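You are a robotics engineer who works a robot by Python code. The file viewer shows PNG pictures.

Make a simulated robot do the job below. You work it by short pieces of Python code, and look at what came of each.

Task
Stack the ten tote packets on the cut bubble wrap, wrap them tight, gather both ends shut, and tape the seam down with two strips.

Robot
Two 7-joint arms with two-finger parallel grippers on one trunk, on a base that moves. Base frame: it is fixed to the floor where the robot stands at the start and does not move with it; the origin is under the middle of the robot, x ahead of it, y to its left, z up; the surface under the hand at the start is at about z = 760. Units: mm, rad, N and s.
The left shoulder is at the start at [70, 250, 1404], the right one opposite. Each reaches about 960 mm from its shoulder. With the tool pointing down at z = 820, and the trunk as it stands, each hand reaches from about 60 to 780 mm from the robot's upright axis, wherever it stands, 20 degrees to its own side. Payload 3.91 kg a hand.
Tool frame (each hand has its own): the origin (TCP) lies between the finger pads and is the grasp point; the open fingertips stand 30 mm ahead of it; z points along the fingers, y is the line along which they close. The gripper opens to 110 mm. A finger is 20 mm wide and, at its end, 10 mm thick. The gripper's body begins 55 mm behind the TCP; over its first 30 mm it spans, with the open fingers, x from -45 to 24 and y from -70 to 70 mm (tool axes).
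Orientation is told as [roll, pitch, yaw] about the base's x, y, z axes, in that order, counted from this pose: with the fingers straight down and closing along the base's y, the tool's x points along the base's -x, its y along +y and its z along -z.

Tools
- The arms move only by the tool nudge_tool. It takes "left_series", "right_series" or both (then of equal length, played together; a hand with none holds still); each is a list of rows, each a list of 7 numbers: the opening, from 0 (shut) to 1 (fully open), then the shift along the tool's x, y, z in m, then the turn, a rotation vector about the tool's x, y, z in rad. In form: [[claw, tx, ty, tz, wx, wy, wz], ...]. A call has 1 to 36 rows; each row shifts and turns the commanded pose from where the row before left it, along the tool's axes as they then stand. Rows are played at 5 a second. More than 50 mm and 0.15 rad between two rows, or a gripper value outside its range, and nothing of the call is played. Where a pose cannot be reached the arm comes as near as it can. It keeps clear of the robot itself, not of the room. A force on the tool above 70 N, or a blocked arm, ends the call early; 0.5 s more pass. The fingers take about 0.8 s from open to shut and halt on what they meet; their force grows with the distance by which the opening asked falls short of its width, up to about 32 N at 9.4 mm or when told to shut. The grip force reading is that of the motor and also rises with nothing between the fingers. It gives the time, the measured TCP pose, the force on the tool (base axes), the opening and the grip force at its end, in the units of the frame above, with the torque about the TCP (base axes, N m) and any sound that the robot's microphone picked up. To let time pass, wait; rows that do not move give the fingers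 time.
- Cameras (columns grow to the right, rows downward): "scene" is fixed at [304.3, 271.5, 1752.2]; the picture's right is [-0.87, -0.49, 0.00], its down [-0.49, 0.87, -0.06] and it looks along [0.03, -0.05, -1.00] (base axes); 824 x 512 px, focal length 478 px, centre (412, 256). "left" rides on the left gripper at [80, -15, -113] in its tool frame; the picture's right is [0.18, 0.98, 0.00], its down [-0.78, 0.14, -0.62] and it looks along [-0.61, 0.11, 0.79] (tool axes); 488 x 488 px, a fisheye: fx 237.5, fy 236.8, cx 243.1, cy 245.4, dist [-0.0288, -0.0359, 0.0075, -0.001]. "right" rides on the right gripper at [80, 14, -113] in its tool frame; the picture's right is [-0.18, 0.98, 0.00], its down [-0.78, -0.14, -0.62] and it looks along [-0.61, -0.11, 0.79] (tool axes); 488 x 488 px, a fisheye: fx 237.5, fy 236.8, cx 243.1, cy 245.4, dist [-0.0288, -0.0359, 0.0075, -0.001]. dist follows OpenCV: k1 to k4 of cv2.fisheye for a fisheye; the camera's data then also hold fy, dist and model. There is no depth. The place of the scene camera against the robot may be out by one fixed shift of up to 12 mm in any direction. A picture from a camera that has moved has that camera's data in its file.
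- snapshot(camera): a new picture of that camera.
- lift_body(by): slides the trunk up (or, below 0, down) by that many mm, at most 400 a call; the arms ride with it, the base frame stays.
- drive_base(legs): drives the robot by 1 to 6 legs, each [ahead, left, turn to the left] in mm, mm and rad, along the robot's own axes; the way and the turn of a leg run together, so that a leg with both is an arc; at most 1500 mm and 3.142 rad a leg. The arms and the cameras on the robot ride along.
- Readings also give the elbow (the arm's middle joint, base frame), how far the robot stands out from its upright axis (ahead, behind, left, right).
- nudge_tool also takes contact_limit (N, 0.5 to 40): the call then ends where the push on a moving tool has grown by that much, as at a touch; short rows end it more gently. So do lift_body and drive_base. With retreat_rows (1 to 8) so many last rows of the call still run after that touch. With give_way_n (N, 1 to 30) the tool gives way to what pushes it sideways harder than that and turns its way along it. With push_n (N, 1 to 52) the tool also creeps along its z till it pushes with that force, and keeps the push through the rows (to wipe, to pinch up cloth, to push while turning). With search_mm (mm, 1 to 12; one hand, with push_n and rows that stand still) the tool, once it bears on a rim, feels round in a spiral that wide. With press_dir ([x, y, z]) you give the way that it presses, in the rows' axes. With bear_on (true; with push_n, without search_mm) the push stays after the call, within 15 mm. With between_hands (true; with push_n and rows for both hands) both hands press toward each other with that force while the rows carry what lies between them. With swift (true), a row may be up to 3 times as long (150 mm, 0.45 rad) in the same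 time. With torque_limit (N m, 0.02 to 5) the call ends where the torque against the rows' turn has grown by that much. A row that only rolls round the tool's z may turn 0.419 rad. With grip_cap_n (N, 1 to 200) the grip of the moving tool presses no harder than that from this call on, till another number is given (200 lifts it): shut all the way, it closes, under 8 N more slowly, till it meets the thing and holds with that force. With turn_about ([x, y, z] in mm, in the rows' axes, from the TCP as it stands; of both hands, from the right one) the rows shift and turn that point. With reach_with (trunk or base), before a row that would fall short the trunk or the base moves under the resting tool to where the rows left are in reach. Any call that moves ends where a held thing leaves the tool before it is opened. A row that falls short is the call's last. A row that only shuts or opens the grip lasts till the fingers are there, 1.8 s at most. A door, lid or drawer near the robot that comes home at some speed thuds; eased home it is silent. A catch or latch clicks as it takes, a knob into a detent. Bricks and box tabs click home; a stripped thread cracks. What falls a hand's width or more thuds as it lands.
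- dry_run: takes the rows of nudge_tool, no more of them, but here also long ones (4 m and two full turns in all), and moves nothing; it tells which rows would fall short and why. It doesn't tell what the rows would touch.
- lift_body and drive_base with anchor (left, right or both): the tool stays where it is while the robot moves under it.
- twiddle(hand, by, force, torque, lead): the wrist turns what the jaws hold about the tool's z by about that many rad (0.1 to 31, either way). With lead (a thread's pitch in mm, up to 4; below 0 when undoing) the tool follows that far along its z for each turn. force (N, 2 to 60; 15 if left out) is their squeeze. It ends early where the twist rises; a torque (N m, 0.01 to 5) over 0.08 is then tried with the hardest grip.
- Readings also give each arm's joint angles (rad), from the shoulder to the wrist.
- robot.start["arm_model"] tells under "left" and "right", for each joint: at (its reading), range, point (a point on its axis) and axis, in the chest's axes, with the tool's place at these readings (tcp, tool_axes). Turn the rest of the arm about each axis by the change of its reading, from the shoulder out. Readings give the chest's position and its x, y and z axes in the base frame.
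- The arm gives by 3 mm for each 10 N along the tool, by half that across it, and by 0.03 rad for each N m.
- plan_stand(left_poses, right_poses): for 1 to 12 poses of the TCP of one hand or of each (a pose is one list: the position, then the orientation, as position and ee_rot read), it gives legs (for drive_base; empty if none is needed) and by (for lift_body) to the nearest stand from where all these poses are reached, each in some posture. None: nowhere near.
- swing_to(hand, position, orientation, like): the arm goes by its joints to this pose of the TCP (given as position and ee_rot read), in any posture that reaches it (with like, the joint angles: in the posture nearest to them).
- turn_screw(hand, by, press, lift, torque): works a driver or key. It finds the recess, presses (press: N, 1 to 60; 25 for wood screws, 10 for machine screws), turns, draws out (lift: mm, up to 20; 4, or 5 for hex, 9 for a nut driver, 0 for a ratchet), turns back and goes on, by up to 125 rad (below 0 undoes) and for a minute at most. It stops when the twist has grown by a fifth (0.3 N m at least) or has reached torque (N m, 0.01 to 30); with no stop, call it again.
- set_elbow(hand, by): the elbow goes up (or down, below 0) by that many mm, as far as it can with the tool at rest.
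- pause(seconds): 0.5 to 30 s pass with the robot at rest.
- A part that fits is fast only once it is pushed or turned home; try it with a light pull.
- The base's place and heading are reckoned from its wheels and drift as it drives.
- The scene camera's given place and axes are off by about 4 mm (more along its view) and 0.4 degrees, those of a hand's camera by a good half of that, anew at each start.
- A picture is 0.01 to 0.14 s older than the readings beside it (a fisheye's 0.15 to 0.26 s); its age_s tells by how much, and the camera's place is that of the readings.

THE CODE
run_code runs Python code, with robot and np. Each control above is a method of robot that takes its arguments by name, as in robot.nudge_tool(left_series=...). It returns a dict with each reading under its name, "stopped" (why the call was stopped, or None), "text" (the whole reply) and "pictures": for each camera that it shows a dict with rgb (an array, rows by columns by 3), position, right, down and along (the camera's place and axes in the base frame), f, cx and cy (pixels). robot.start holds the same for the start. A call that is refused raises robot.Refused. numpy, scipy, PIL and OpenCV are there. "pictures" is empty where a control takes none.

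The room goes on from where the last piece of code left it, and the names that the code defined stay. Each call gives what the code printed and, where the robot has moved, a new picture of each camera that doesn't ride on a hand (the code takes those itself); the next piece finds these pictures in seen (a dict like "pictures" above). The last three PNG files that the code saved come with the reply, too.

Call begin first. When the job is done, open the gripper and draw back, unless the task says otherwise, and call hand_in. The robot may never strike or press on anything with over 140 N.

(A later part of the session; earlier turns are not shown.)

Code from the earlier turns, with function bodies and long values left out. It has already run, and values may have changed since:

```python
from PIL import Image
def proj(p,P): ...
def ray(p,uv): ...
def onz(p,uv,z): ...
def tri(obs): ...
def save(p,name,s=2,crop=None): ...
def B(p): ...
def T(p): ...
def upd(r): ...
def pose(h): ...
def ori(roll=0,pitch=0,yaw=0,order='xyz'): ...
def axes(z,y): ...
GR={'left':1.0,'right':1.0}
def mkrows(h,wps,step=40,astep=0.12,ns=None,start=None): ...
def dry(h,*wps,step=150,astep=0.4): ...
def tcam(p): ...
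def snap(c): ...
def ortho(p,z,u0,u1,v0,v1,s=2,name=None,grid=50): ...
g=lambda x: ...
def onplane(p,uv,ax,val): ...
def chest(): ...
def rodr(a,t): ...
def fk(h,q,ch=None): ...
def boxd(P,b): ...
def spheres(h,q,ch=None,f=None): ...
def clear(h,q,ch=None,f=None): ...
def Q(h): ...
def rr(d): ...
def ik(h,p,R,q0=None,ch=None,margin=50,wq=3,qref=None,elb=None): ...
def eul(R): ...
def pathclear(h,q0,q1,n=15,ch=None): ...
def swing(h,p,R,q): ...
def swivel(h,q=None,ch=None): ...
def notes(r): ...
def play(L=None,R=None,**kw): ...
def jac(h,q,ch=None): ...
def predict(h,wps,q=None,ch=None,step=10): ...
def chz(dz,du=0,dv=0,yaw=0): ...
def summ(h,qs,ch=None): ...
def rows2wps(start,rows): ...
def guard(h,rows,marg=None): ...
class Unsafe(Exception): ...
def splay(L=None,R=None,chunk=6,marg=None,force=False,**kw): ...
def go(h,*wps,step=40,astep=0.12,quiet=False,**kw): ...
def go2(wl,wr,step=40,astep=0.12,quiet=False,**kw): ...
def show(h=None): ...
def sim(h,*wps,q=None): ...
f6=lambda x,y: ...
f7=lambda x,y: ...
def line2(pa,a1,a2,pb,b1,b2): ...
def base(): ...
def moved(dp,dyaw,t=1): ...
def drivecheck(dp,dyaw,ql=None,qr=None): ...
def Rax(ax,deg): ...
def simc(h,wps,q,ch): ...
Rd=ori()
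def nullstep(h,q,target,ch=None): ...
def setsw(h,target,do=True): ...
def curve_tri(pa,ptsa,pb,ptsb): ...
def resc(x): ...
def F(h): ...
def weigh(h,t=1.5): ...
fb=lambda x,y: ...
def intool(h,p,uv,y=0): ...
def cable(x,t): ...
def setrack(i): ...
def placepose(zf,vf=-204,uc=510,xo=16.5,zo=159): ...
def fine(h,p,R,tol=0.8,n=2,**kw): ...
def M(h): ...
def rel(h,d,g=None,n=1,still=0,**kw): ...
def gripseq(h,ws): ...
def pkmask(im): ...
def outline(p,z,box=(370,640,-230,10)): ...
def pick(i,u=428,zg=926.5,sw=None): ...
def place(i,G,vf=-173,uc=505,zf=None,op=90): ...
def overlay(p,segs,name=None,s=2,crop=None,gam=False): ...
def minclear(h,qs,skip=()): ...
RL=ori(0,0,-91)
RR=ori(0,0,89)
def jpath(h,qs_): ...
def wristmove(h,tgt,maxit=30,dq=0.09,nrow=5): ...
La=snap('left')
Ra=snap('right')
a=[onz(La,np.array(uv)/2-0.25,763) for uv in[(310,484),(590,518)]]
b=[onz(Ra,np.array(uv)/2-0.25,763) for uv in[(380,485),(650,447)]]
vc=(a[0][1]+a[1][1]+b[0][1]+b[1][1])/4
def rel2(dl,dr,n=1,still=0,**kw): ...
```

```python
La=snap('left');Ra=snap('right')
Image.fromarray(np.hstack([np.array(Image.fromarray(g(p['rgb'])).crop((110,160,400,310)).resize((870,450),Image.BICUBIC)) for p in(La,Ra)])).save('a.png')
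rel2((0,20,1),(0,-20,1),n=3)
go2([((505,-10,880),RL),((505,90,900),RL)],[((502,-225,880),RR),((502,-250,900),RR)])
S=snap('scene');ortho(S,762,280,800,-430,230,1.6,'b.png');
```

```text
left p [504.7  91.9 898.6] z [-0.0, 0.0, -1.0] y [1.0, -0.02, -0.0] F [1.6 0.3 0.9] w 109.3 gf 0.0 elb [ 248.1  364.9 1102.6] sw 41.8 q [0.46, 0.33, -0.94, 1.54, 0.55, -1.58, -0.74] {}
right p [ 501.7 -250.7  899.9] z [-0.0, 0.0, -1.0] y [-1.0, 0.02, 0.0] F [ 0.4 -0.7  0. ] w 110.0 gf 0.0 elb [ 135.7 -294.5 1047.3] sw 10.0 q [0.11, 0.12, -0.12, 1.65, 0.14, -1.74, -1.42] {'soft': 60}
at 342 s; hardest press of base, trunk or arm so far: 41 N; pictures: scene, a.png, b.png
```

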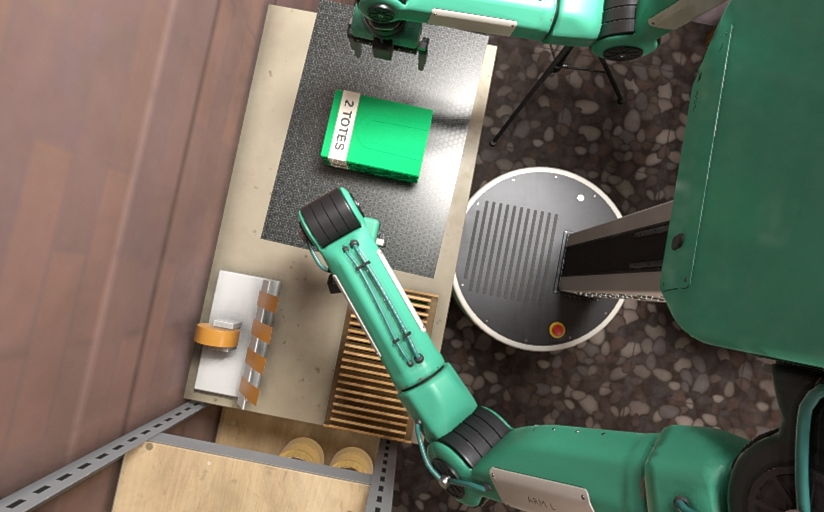

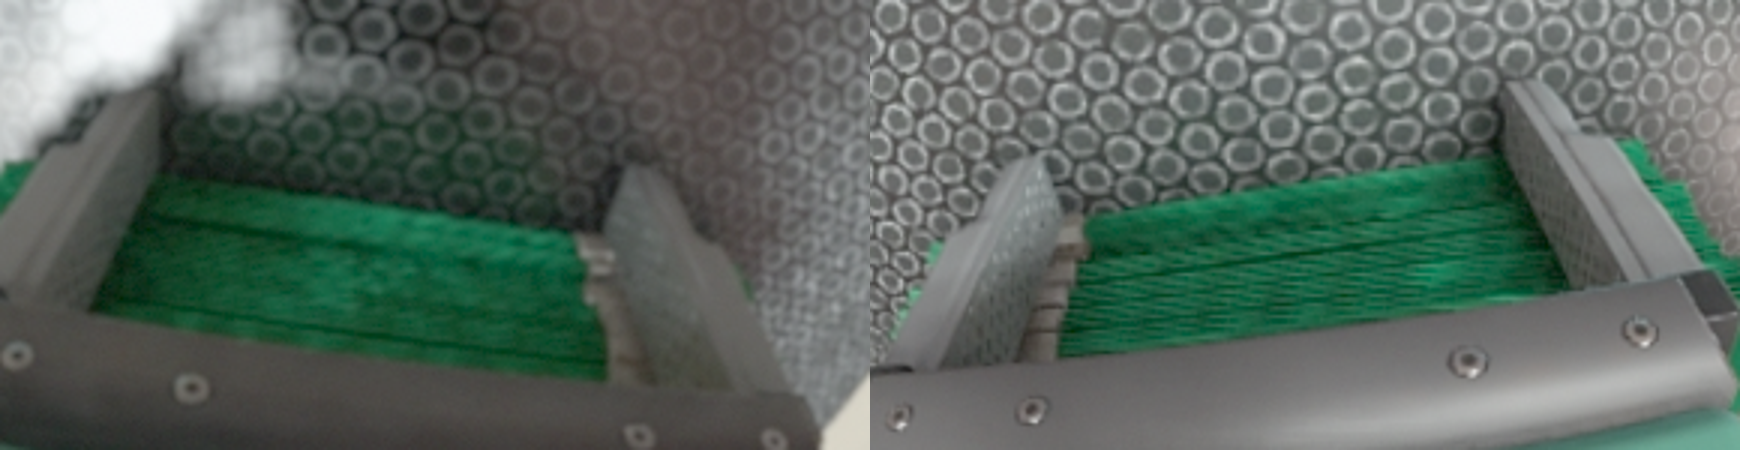

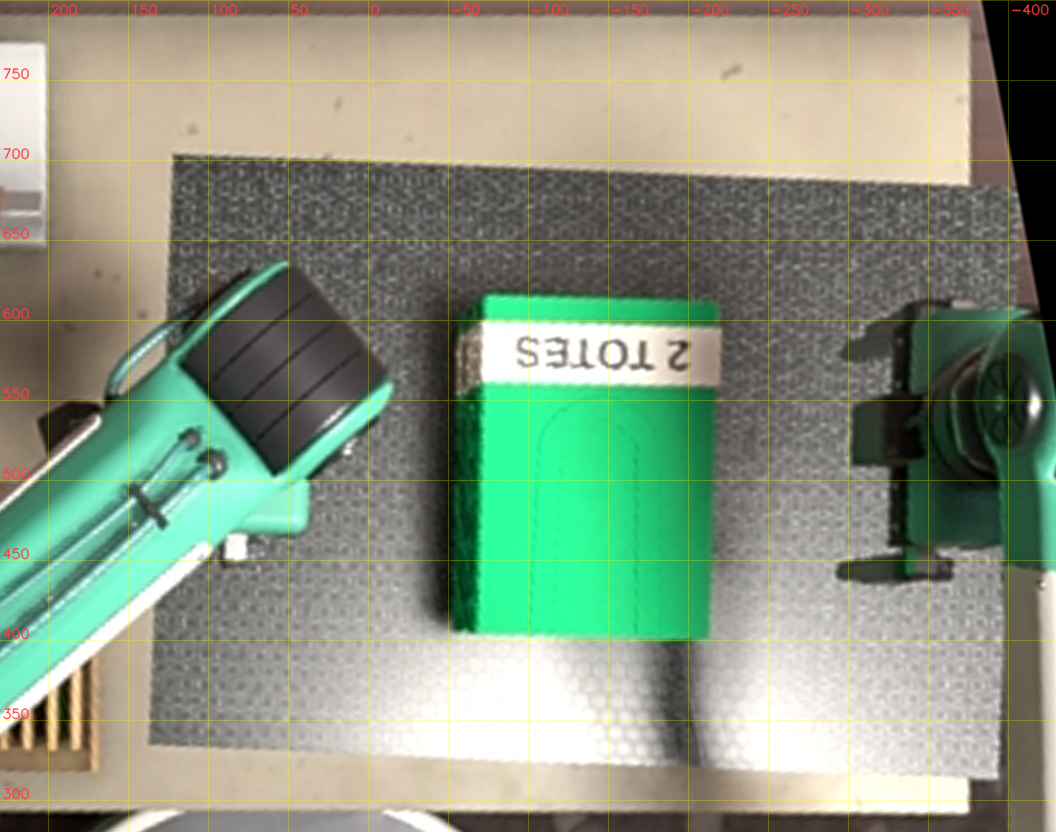

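```python
Rdl=ori(0,0,-2)
go('right',((470,-240,950),RR,110),quiet=True)
go('left',((515,100,850),Rdl,60),((515,100,803),Rdl,60),quiet=True);fine('left',np.array([515,100,800]),Rdl);show('left')
La=snap('left');save(La,'a.png')
ortho(La,762,400,640,20,200,4,'b.png',grid=20);
```

```text
left p [513.6 100.5 799.5] z [-0.01, -0.0, -1.0] y [0.03, 1.0, -0.0] F [-0.  -0.1  0.2] w 60.2 gf 0.1 elb [ 194.4  268.6 1060.7] sw 16.5 q [0.26, 0.08, -0.56, 1.24, 0.21, -1.44, 0.46] {}
at 348 s; hardest press of base, trunk or arm so far: 41 N; pictures: scene, a.png, b.png
```

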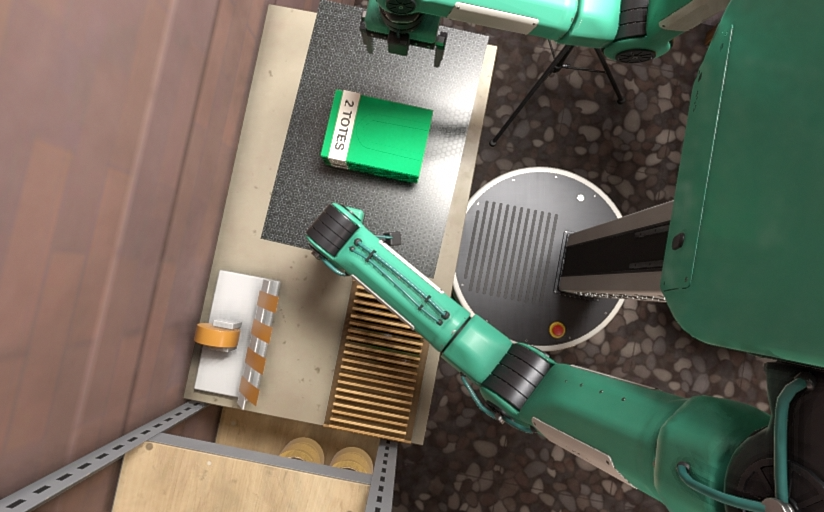

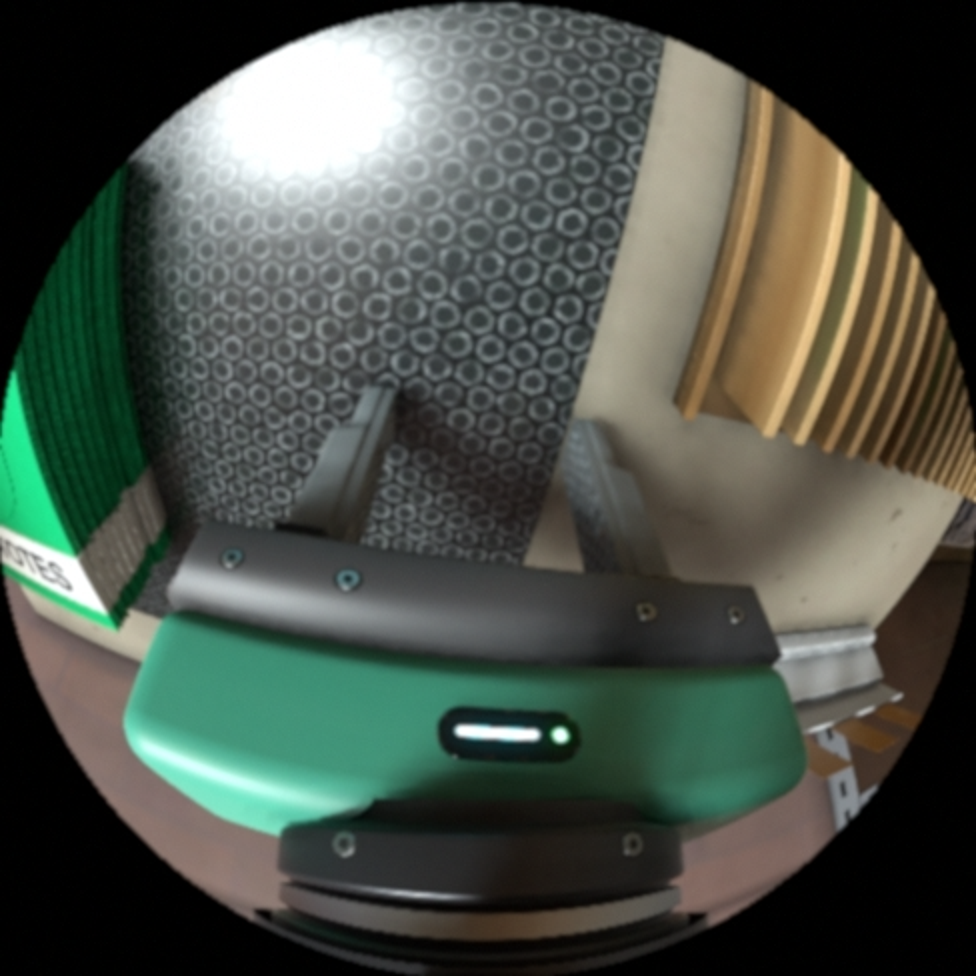

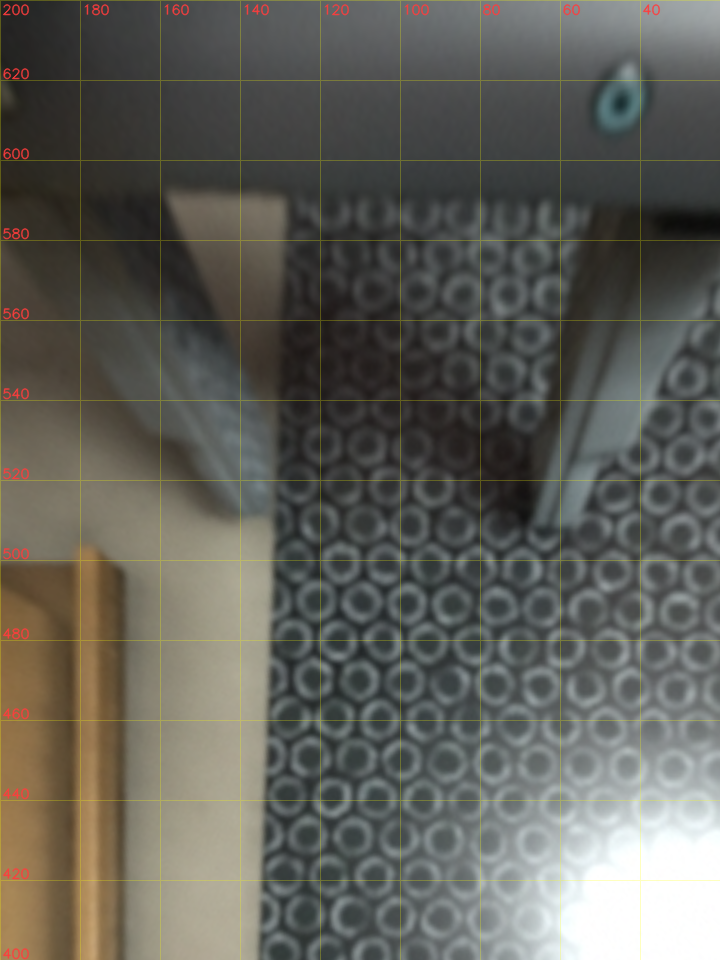

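```python
go('left',((515,106,798),Rdl,60),quiet=True)
r=rel('left',(0,0,-12),n=6,contact_limit=4);show('left')
def prow(h,g,d): 
    p,R=pose(h);return [g/110.]+[float(x) for x in R.T@np.array(d,float)/1000]+[0,0,0]
rows=[prow('left',60,(0,0,0))]*3+[prow('left',60-7.5*k,(0,-3.75,0)) for k in range(1,5)]+[prow('left',30,(0,0,0))]
r=play(L=rows,push_n=7);show('left')
La=snap('left');save(La,'a.png')
```

```text
NOTE: ["stopped in row 5 (left hand): the force on the tool changed by as much as was asked; the commanded pose now lies on the row's line, as far along as the tool got"]
left p [516.4 104.9 792.6] z [-0.0, -0.0, -1.0] y [0.03, 1.0, -0.0] F [0.3 0.1 0.5] w 60.2 gf 0.1 elb [ 189.8  271.8 1060.3] sw 16.9 q [0.27, 0.08, -0.55, 1.22, 0.21, -1.41, 0.45] {'rack': 79, 'divid': 79}
left p [516.8  91.9 793.5] z [-0.0, -0.0, -1.0] y [0.04, 1.0, -0.0] F [1.3 0.6 7.7] w 30.1 gf 0.2 elb [ 193.7  261.9 1063.8] sw 15.7 q [0.28, 0.06, -0.56, 1.2, 0.2, -1.41, 0.46] {}
at 352 s; hardest press of base, trunk or arm so far: 41 N; pictures: scene, a.png
```

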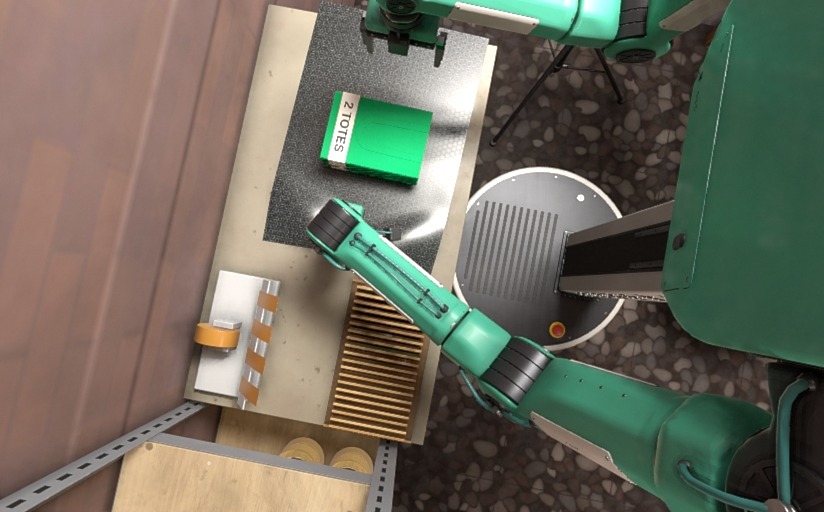

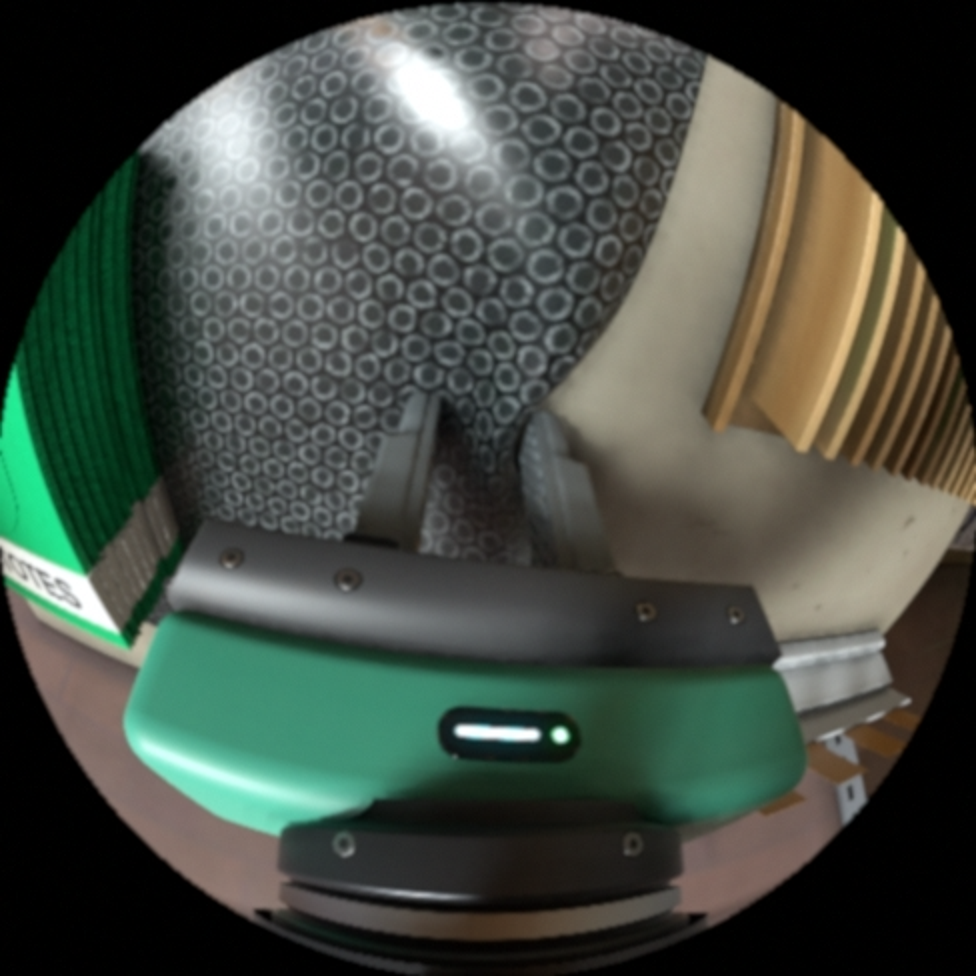

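```python
rows=[prow('left',30-7.5*k,(0,-3.0,0)) for k in range(1,5)]+[prow('left',0,(0,0,0))]*3
r=play(L=rows,push_n=7);show('left')
La=snap('left');save(La,'a.png')
rel('left',(0,-5,45),n=5);show('left')
La=snap('left');save(La,'b.png')
```

```text
left p [516.6  78.4 792.1] z [0.0, 0.0, -1.0] y [0.03, 1.0, 0.0] F [-0.2  0.8  6.3] w 5.0 gf 29.2 elb [ 198.3  253.6 1064.2] sw 14.6 q [0.28, 0.04, -0.57, 1.19, 0.18, -1.4, 0.48] {}
left p [516.2  72.3 835.6] z [0.0, -0.0, -1.0] y [0.04, 1.0, 0.0] F [0.6 0.6 1. ] w 5.0 gf 29.7 elb [ 193.3  255.1 1063.1] sw 14.0 q [0.27, 0.04, -0.57, 1.32, 0.18, -1.52, 0.5] {}
at 355 s; hardest press of base, trunk or arm so far: 41 N; pictures: scene, a.png, b.png
```

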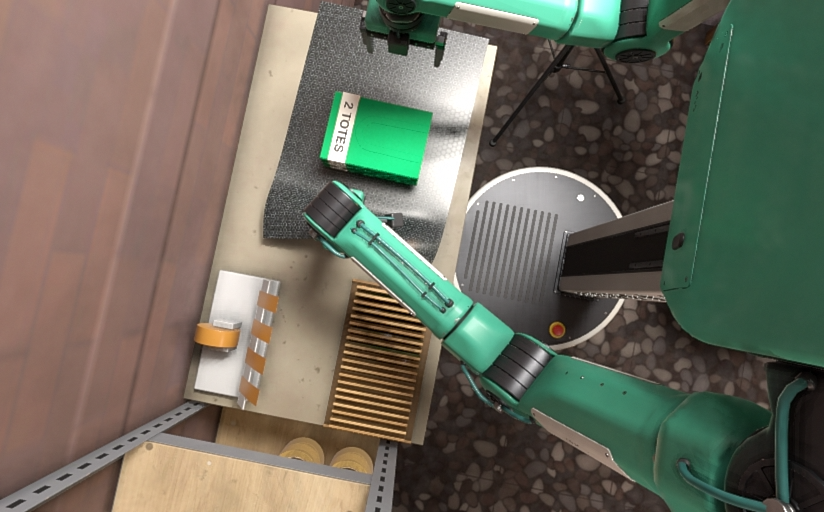

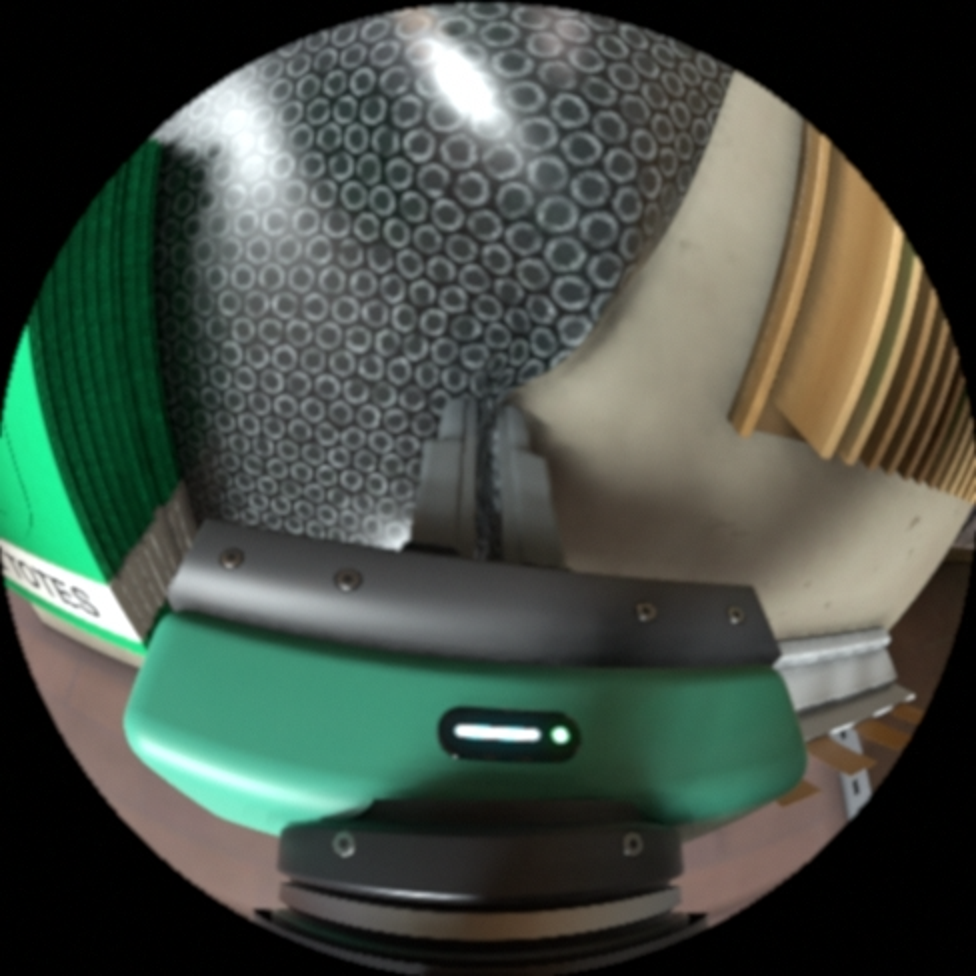

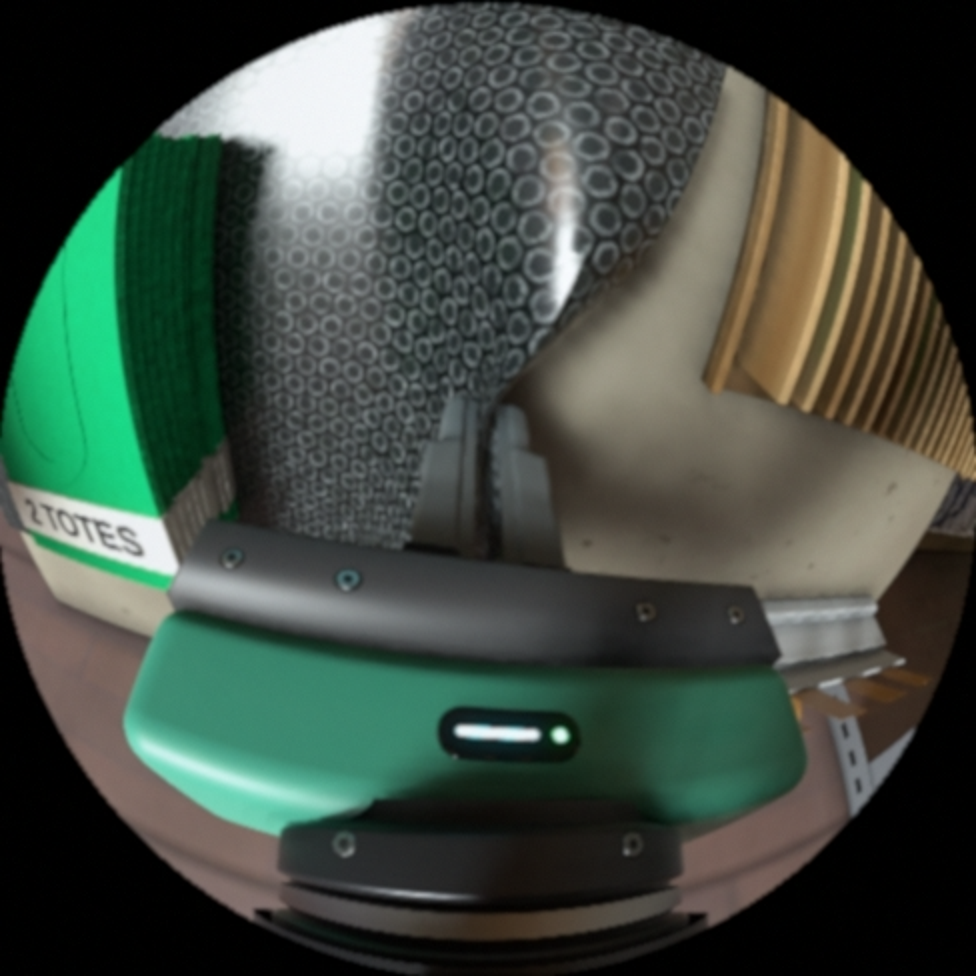

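```python
def tip(h):
    p,R=pose(h);return p+30*R[:,2]
def at(t,R): return np.array(t,float)-30*R[:,2]
Rz2=Rax('z',-2)
R18=Rz2@Rax('x',-18)@Rd
go('left',(at((516,72,793),R18),R18,0),step=10,astep=0.08)
S=snap('scene');ortho(S,762,280,800,-430,230,1.6,'a.png')
La=snap('left');print([onz(La,uv,763) for uv in []])
RR=ori(0,0,88.3)
sim('right',((503,-60,930),RR),((503,-28,880),RR),((503,-28,798),RR))
go('right',((503,-90,930),RR,110),((503,-40,900),RR,110),step=25)
Ra=snap('right');save(Ra,'b.png')
```

```text
left p [516.3  83.6 821.7] z [-0.01, -0.3, -0.95] y [0.04, 0.95, -0.3] F [0.8 0.6 0.9] w 4.9 gf 28.8 elb [ 175.9  278.  1056.4] sw 13.5 q [0.22, 0.09, -0.42, 1.31, 0.46, -1.38, 0.31] {}
[]
right {'soft': 48, 'soft2': 90} lim [1.21, 0.23, 2.18, 0.68, 2.72, 0.13, 1.62] q [0.22, -0.17, -0.38, 1.15, -0.07, -1.42, -1.12] elb [ 172.3 -177.1 1063.2] -5.8
right p [503.1 -40.2 898.2] z [0.0, -0.0, -1.0] y [-1.0, 0.03, -0.0] F [-0.7 -0.1  0.4] w 110.0 gf 0.0 elb [ 157.5 -185.  1060.6] sw -5.0 q [0.18, -0.15, -0.38, 1.49, -0.07, -1.71, -1.15] {'soft': 73}
at 360 s; hardest press of base, trunk or arm so far: 41 N; pictures: scene, a.png, b.png
```

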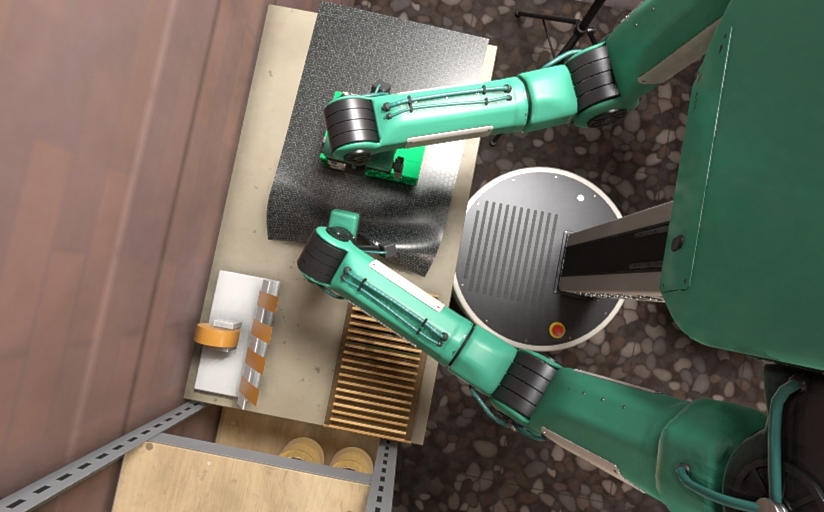

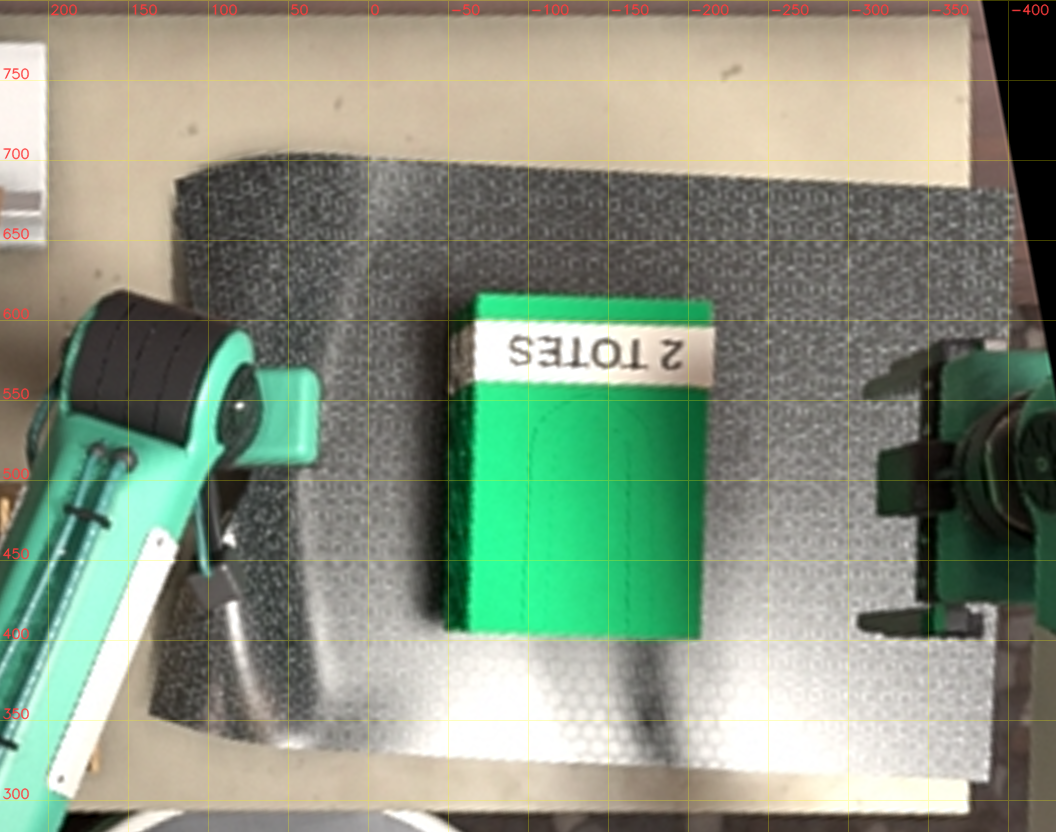

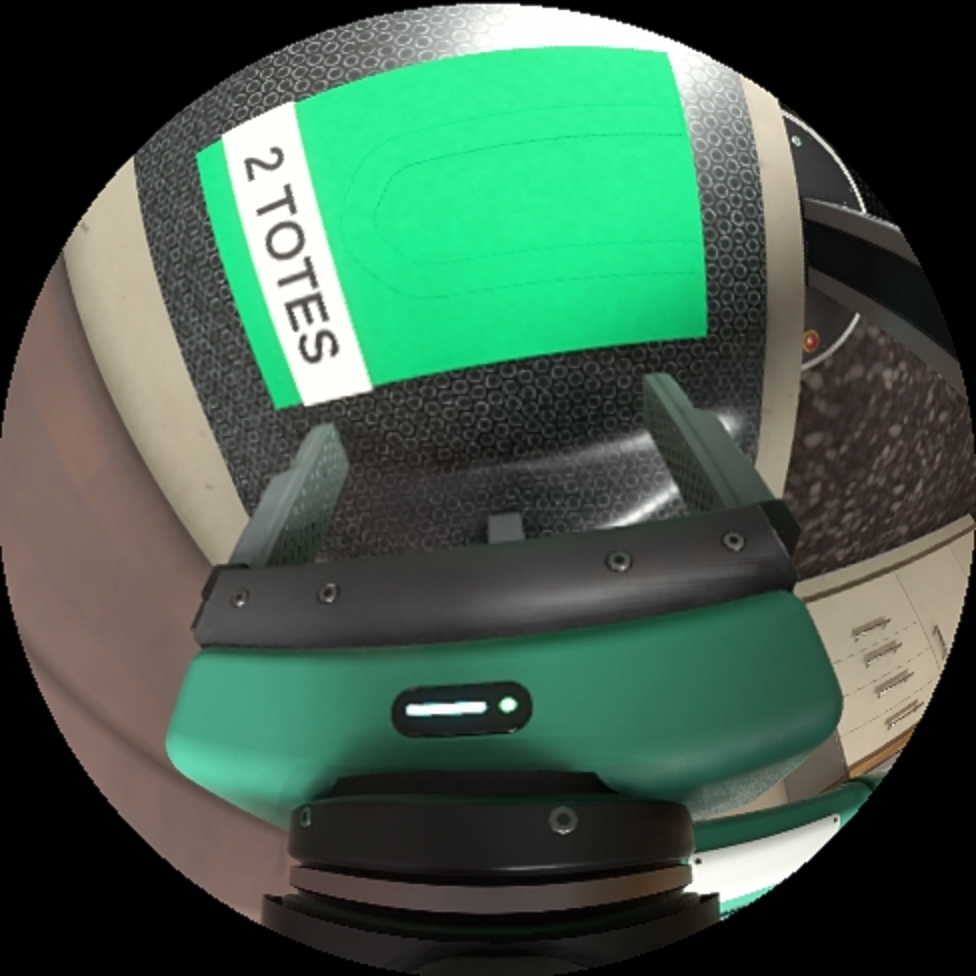

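```python
print([onz(Ra,np.array(uv)/2-0.25,828) for uv in[(197,155),(667,53),(707,336),(275,409)]])
rel('left',(0,28,0),n=6);show('left')
Ra=snap('right');o,im=outline(Ra,828,(370,640,-220,0));print(o)
S=snap('scene');ortho(S,762,280,800,-430,230,1.6,'a.png');save(Ra,'b.png',1.5)
```

```text
[array([ 599.6, -182.9,  828. ]), array([ 403.1, -178.4,  828. ]), array([406. , -44.3, 828. ]), array([604.6, -49.1, 828. ])]
left p [515.3 112.1 821.8] z [-0.02, -0.31, -0.95] y [0.03, 0.95, -0.31] F [-0.3 -0.2  0.1] w 5.0 gf 29.3 elb [ 169.4  291.8 1055.4] sw 15.7 q [0.21, 0.13, -0.4, 1.33, 0.49, -1.39, 0.28] {}
[ 504.4 -101.3  199.9  137.1   -0.5]
at 362 s; hardest press of base, trunk or arm so far: 41 N; pictures: scene, a.png, b.png
```

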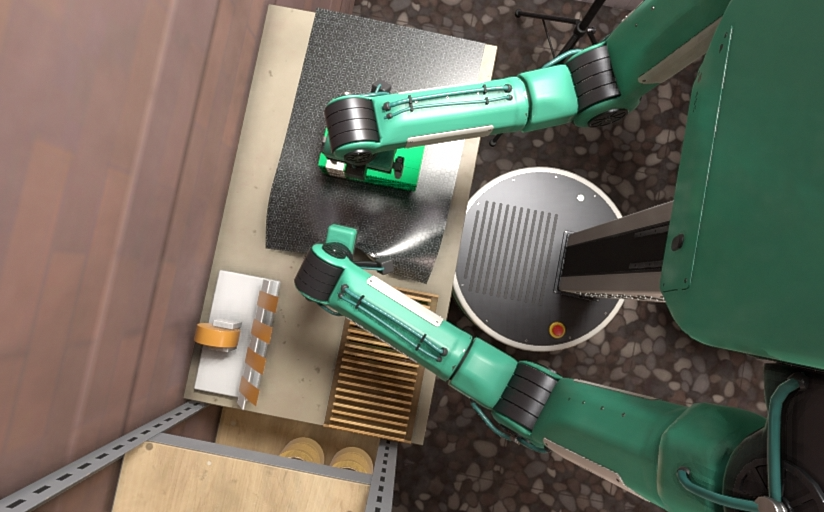

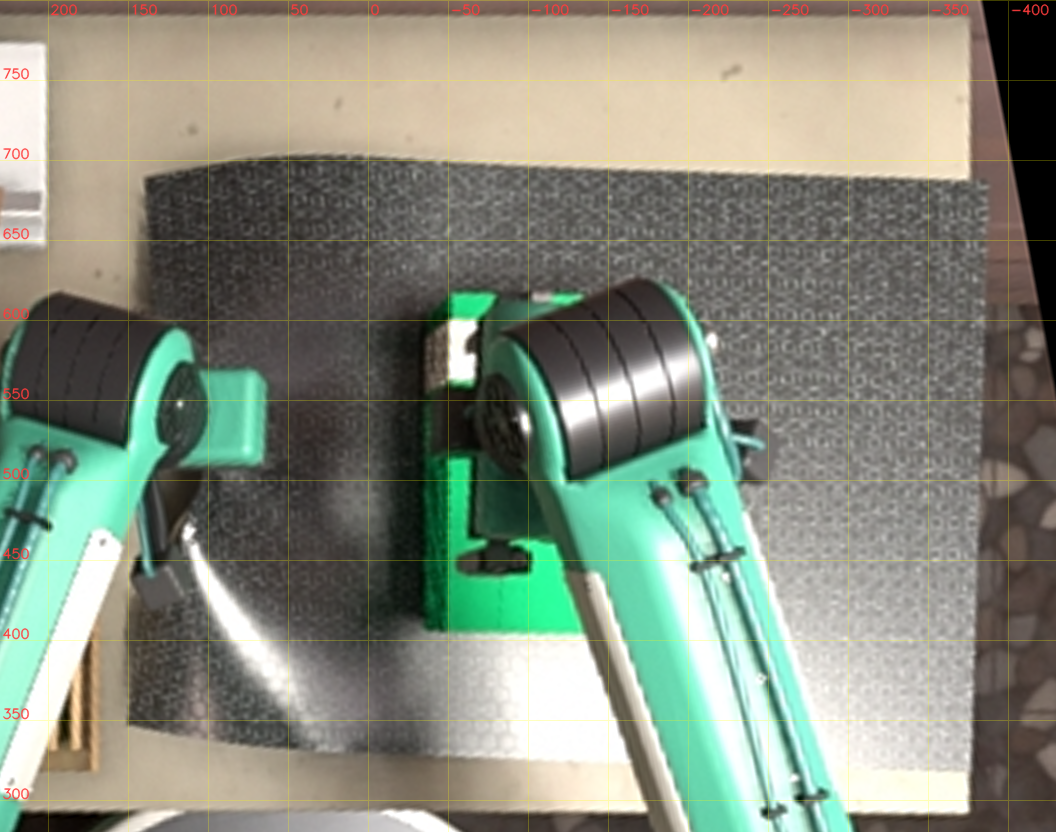

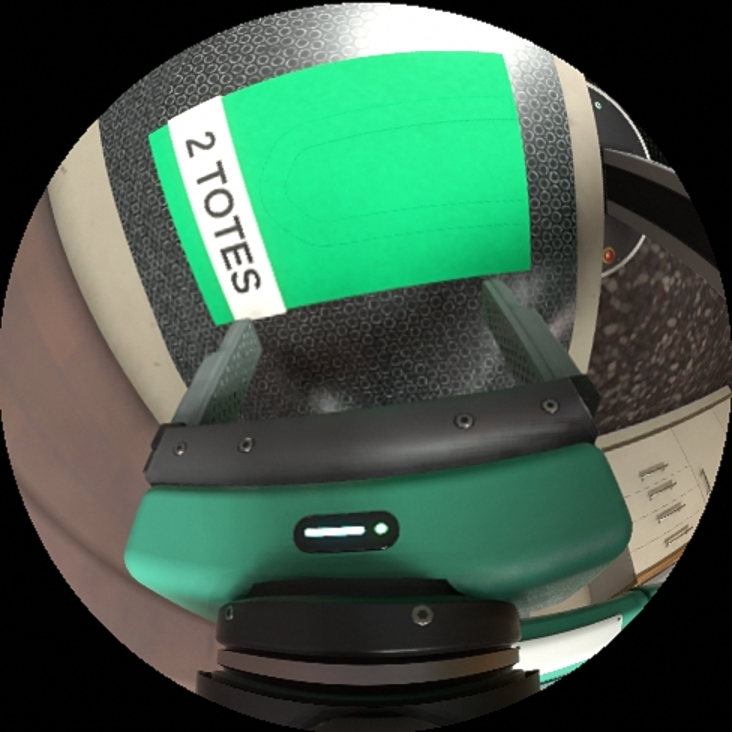

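```python
RR=ori(0,0,88.7)
go('right',((504,-15,880),RR,110),((504,-16,830),RR,110),step=20,quiet=True)
go('right',((504,-16,798),RR,110),step=8,contact_limit=5)
rel2((0,18,0),(0,-14,0),n=6,still=2);show()
Ra=snap('right');S=snap('scene');ortho(S,762,280,800,-430,230,1.6,'a.png');save(Ra,'b.png',1.5);save(snap('left'),'c.png',1.5)
```

```text
right p [503.6 -17.5 798.7] z [0.0, -0.0, -1.0] y [-1.0, 0.02, -0.0] F [-0.5 -0.   0.9] w 110.0 gf 0.0 elb [ 176.9 -185.6 1065.5] sw -2.4 q [0.23, -0.15, -0.45, 1.16, -0.03, -1.43, -1.07] {'soft': 72}
left p [515.9 128.9 820.8] z [-0.02, -0.31, -0.95] y [0.03, 0.95, -0.31] F [ 0.3 -1.   0. ] w 4.9 gf 29.7 elb [ 168.   302.2 1059.8] sw 17.3 q [0.2, 0.15, -0.38, 1.34, 0.52, -1.39, 0.26] {}
right p [504.2 -28.8 800.2] z [0.0, -0.0, -1.0] y [-1.0, 0.02, -0.0] F [ 0.3 -0.2  0.7] w 110.0 gf 0.1 elb [ 173.3 -191.5 1061.3] sw -1.4 q [0.22, -0.13, -0.44, 1.18, -0.02, -1.43, -1.09] {'soft': 73}
at 367 s; hardest press of base, trunk or arm so far: 41 N; pictures: scene, a.png, b.png, c.png
```

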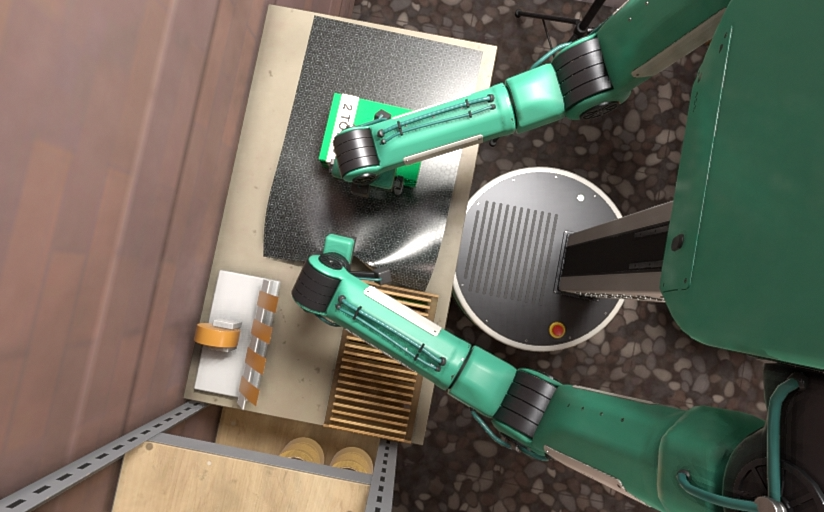

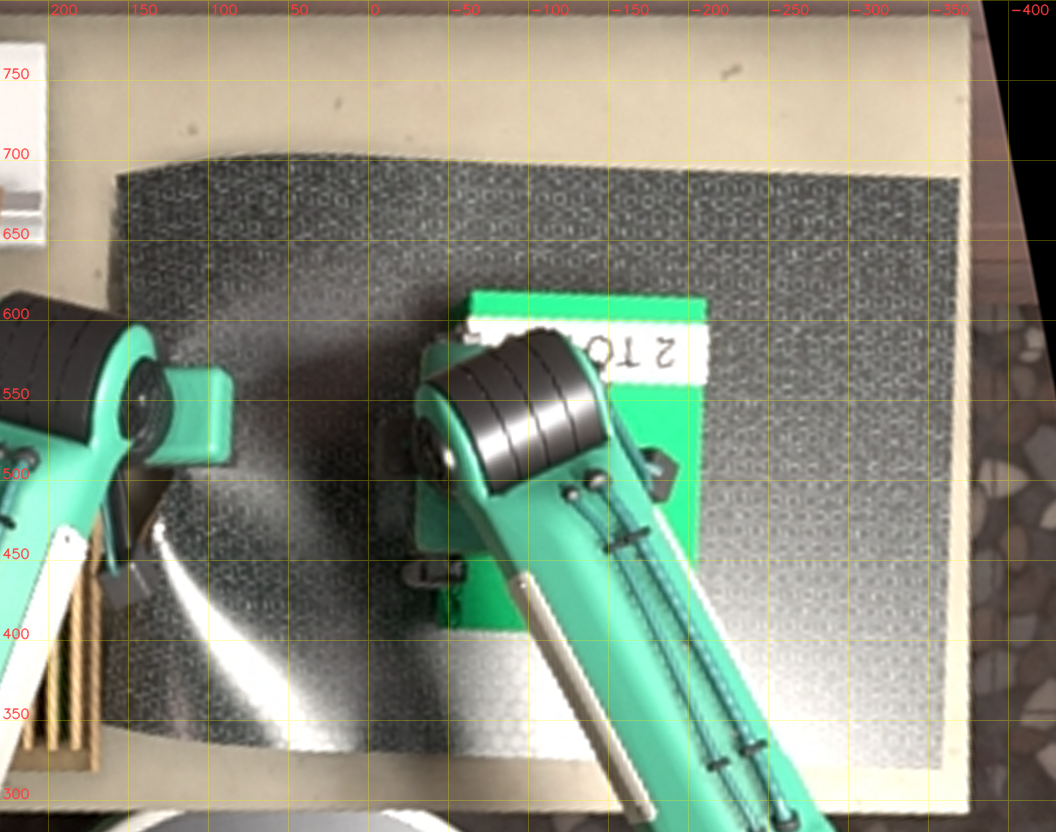

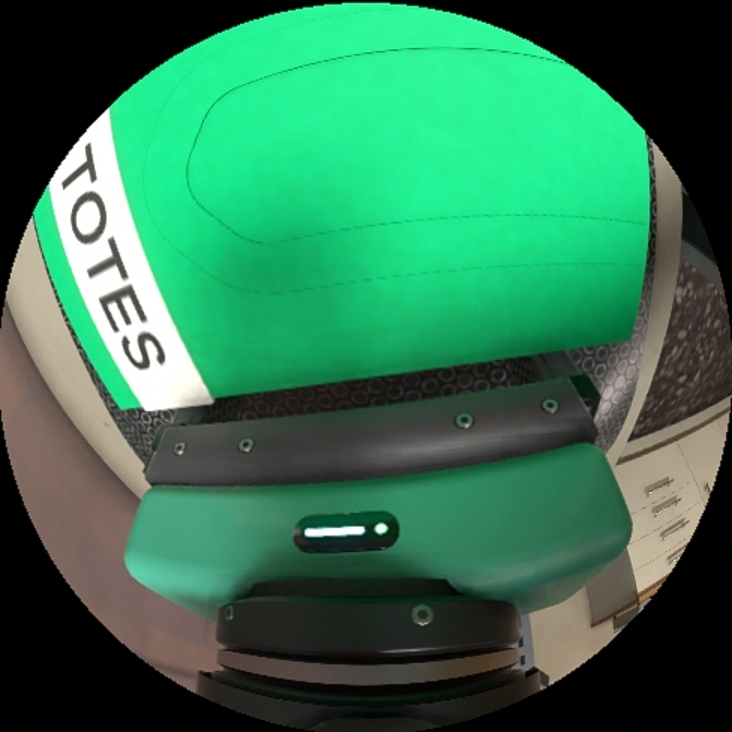

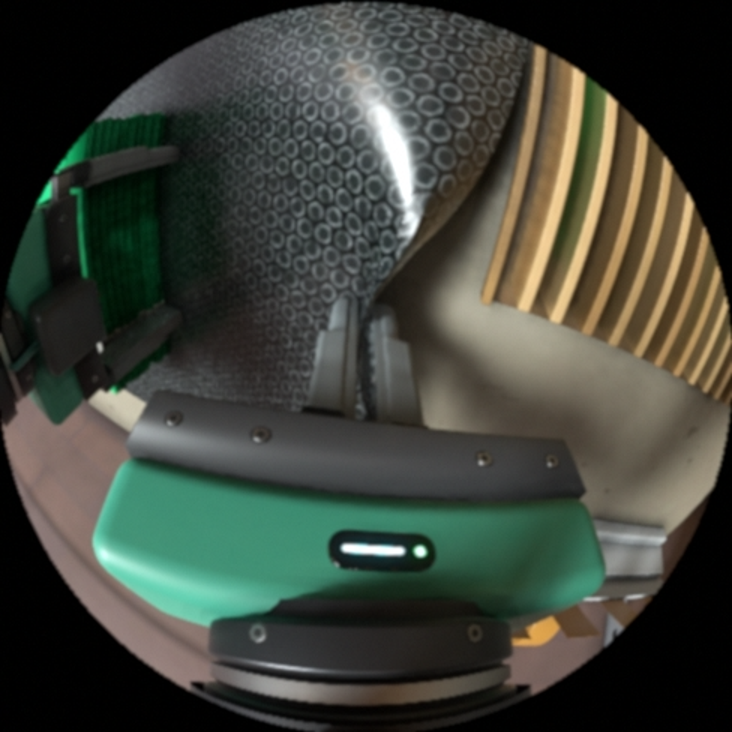

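```python
rel2((0,20,0),(0,-1,0),n=5,still=2);show()
rel('right',(0,5,3),n=2)
go('right',((504,-24,890),RR,110),((490,-200,930),RR,110),step=30,quiet=True)
S=snap('scene');ortho(S,762,280,800,-430,230,1.6,'a.png');save(snap('left'),'c.png',1.5)
Ra=snap('right');save(Ra,'b.png',1.5)
```

```text
left p [516.3 149.4 822.4] z [-0.01, -0.3, -0.95] y [0.03, 0.95, -0.31] F [-0.4 -0.7 -0.1] w 5.0 gf 29.1 elb [ 166.8  314.  1060.5] sw 19.1 q [0.2, 0.18, -0.37, 1.35, 0.54, -1.4, 0.23] {}
right p [502.8 -30.7 798.6] z [0.0, -0.0, -1.0] y [-1.0, 0.02, -0.0] F [-0.1  0.8  0.1] w 110.0 gf 0.1 elb [ 176.3 -191.7 1060.9] sw -1.3 q [0.22, -0.12, -0.44, 1.18, -0.02, -1.43, -1.09] {'soft': 73}
at 372 s; hardest press of base, trunk or arm so far: 41 N; pictures: scene, a.png, c.png, b.png
```

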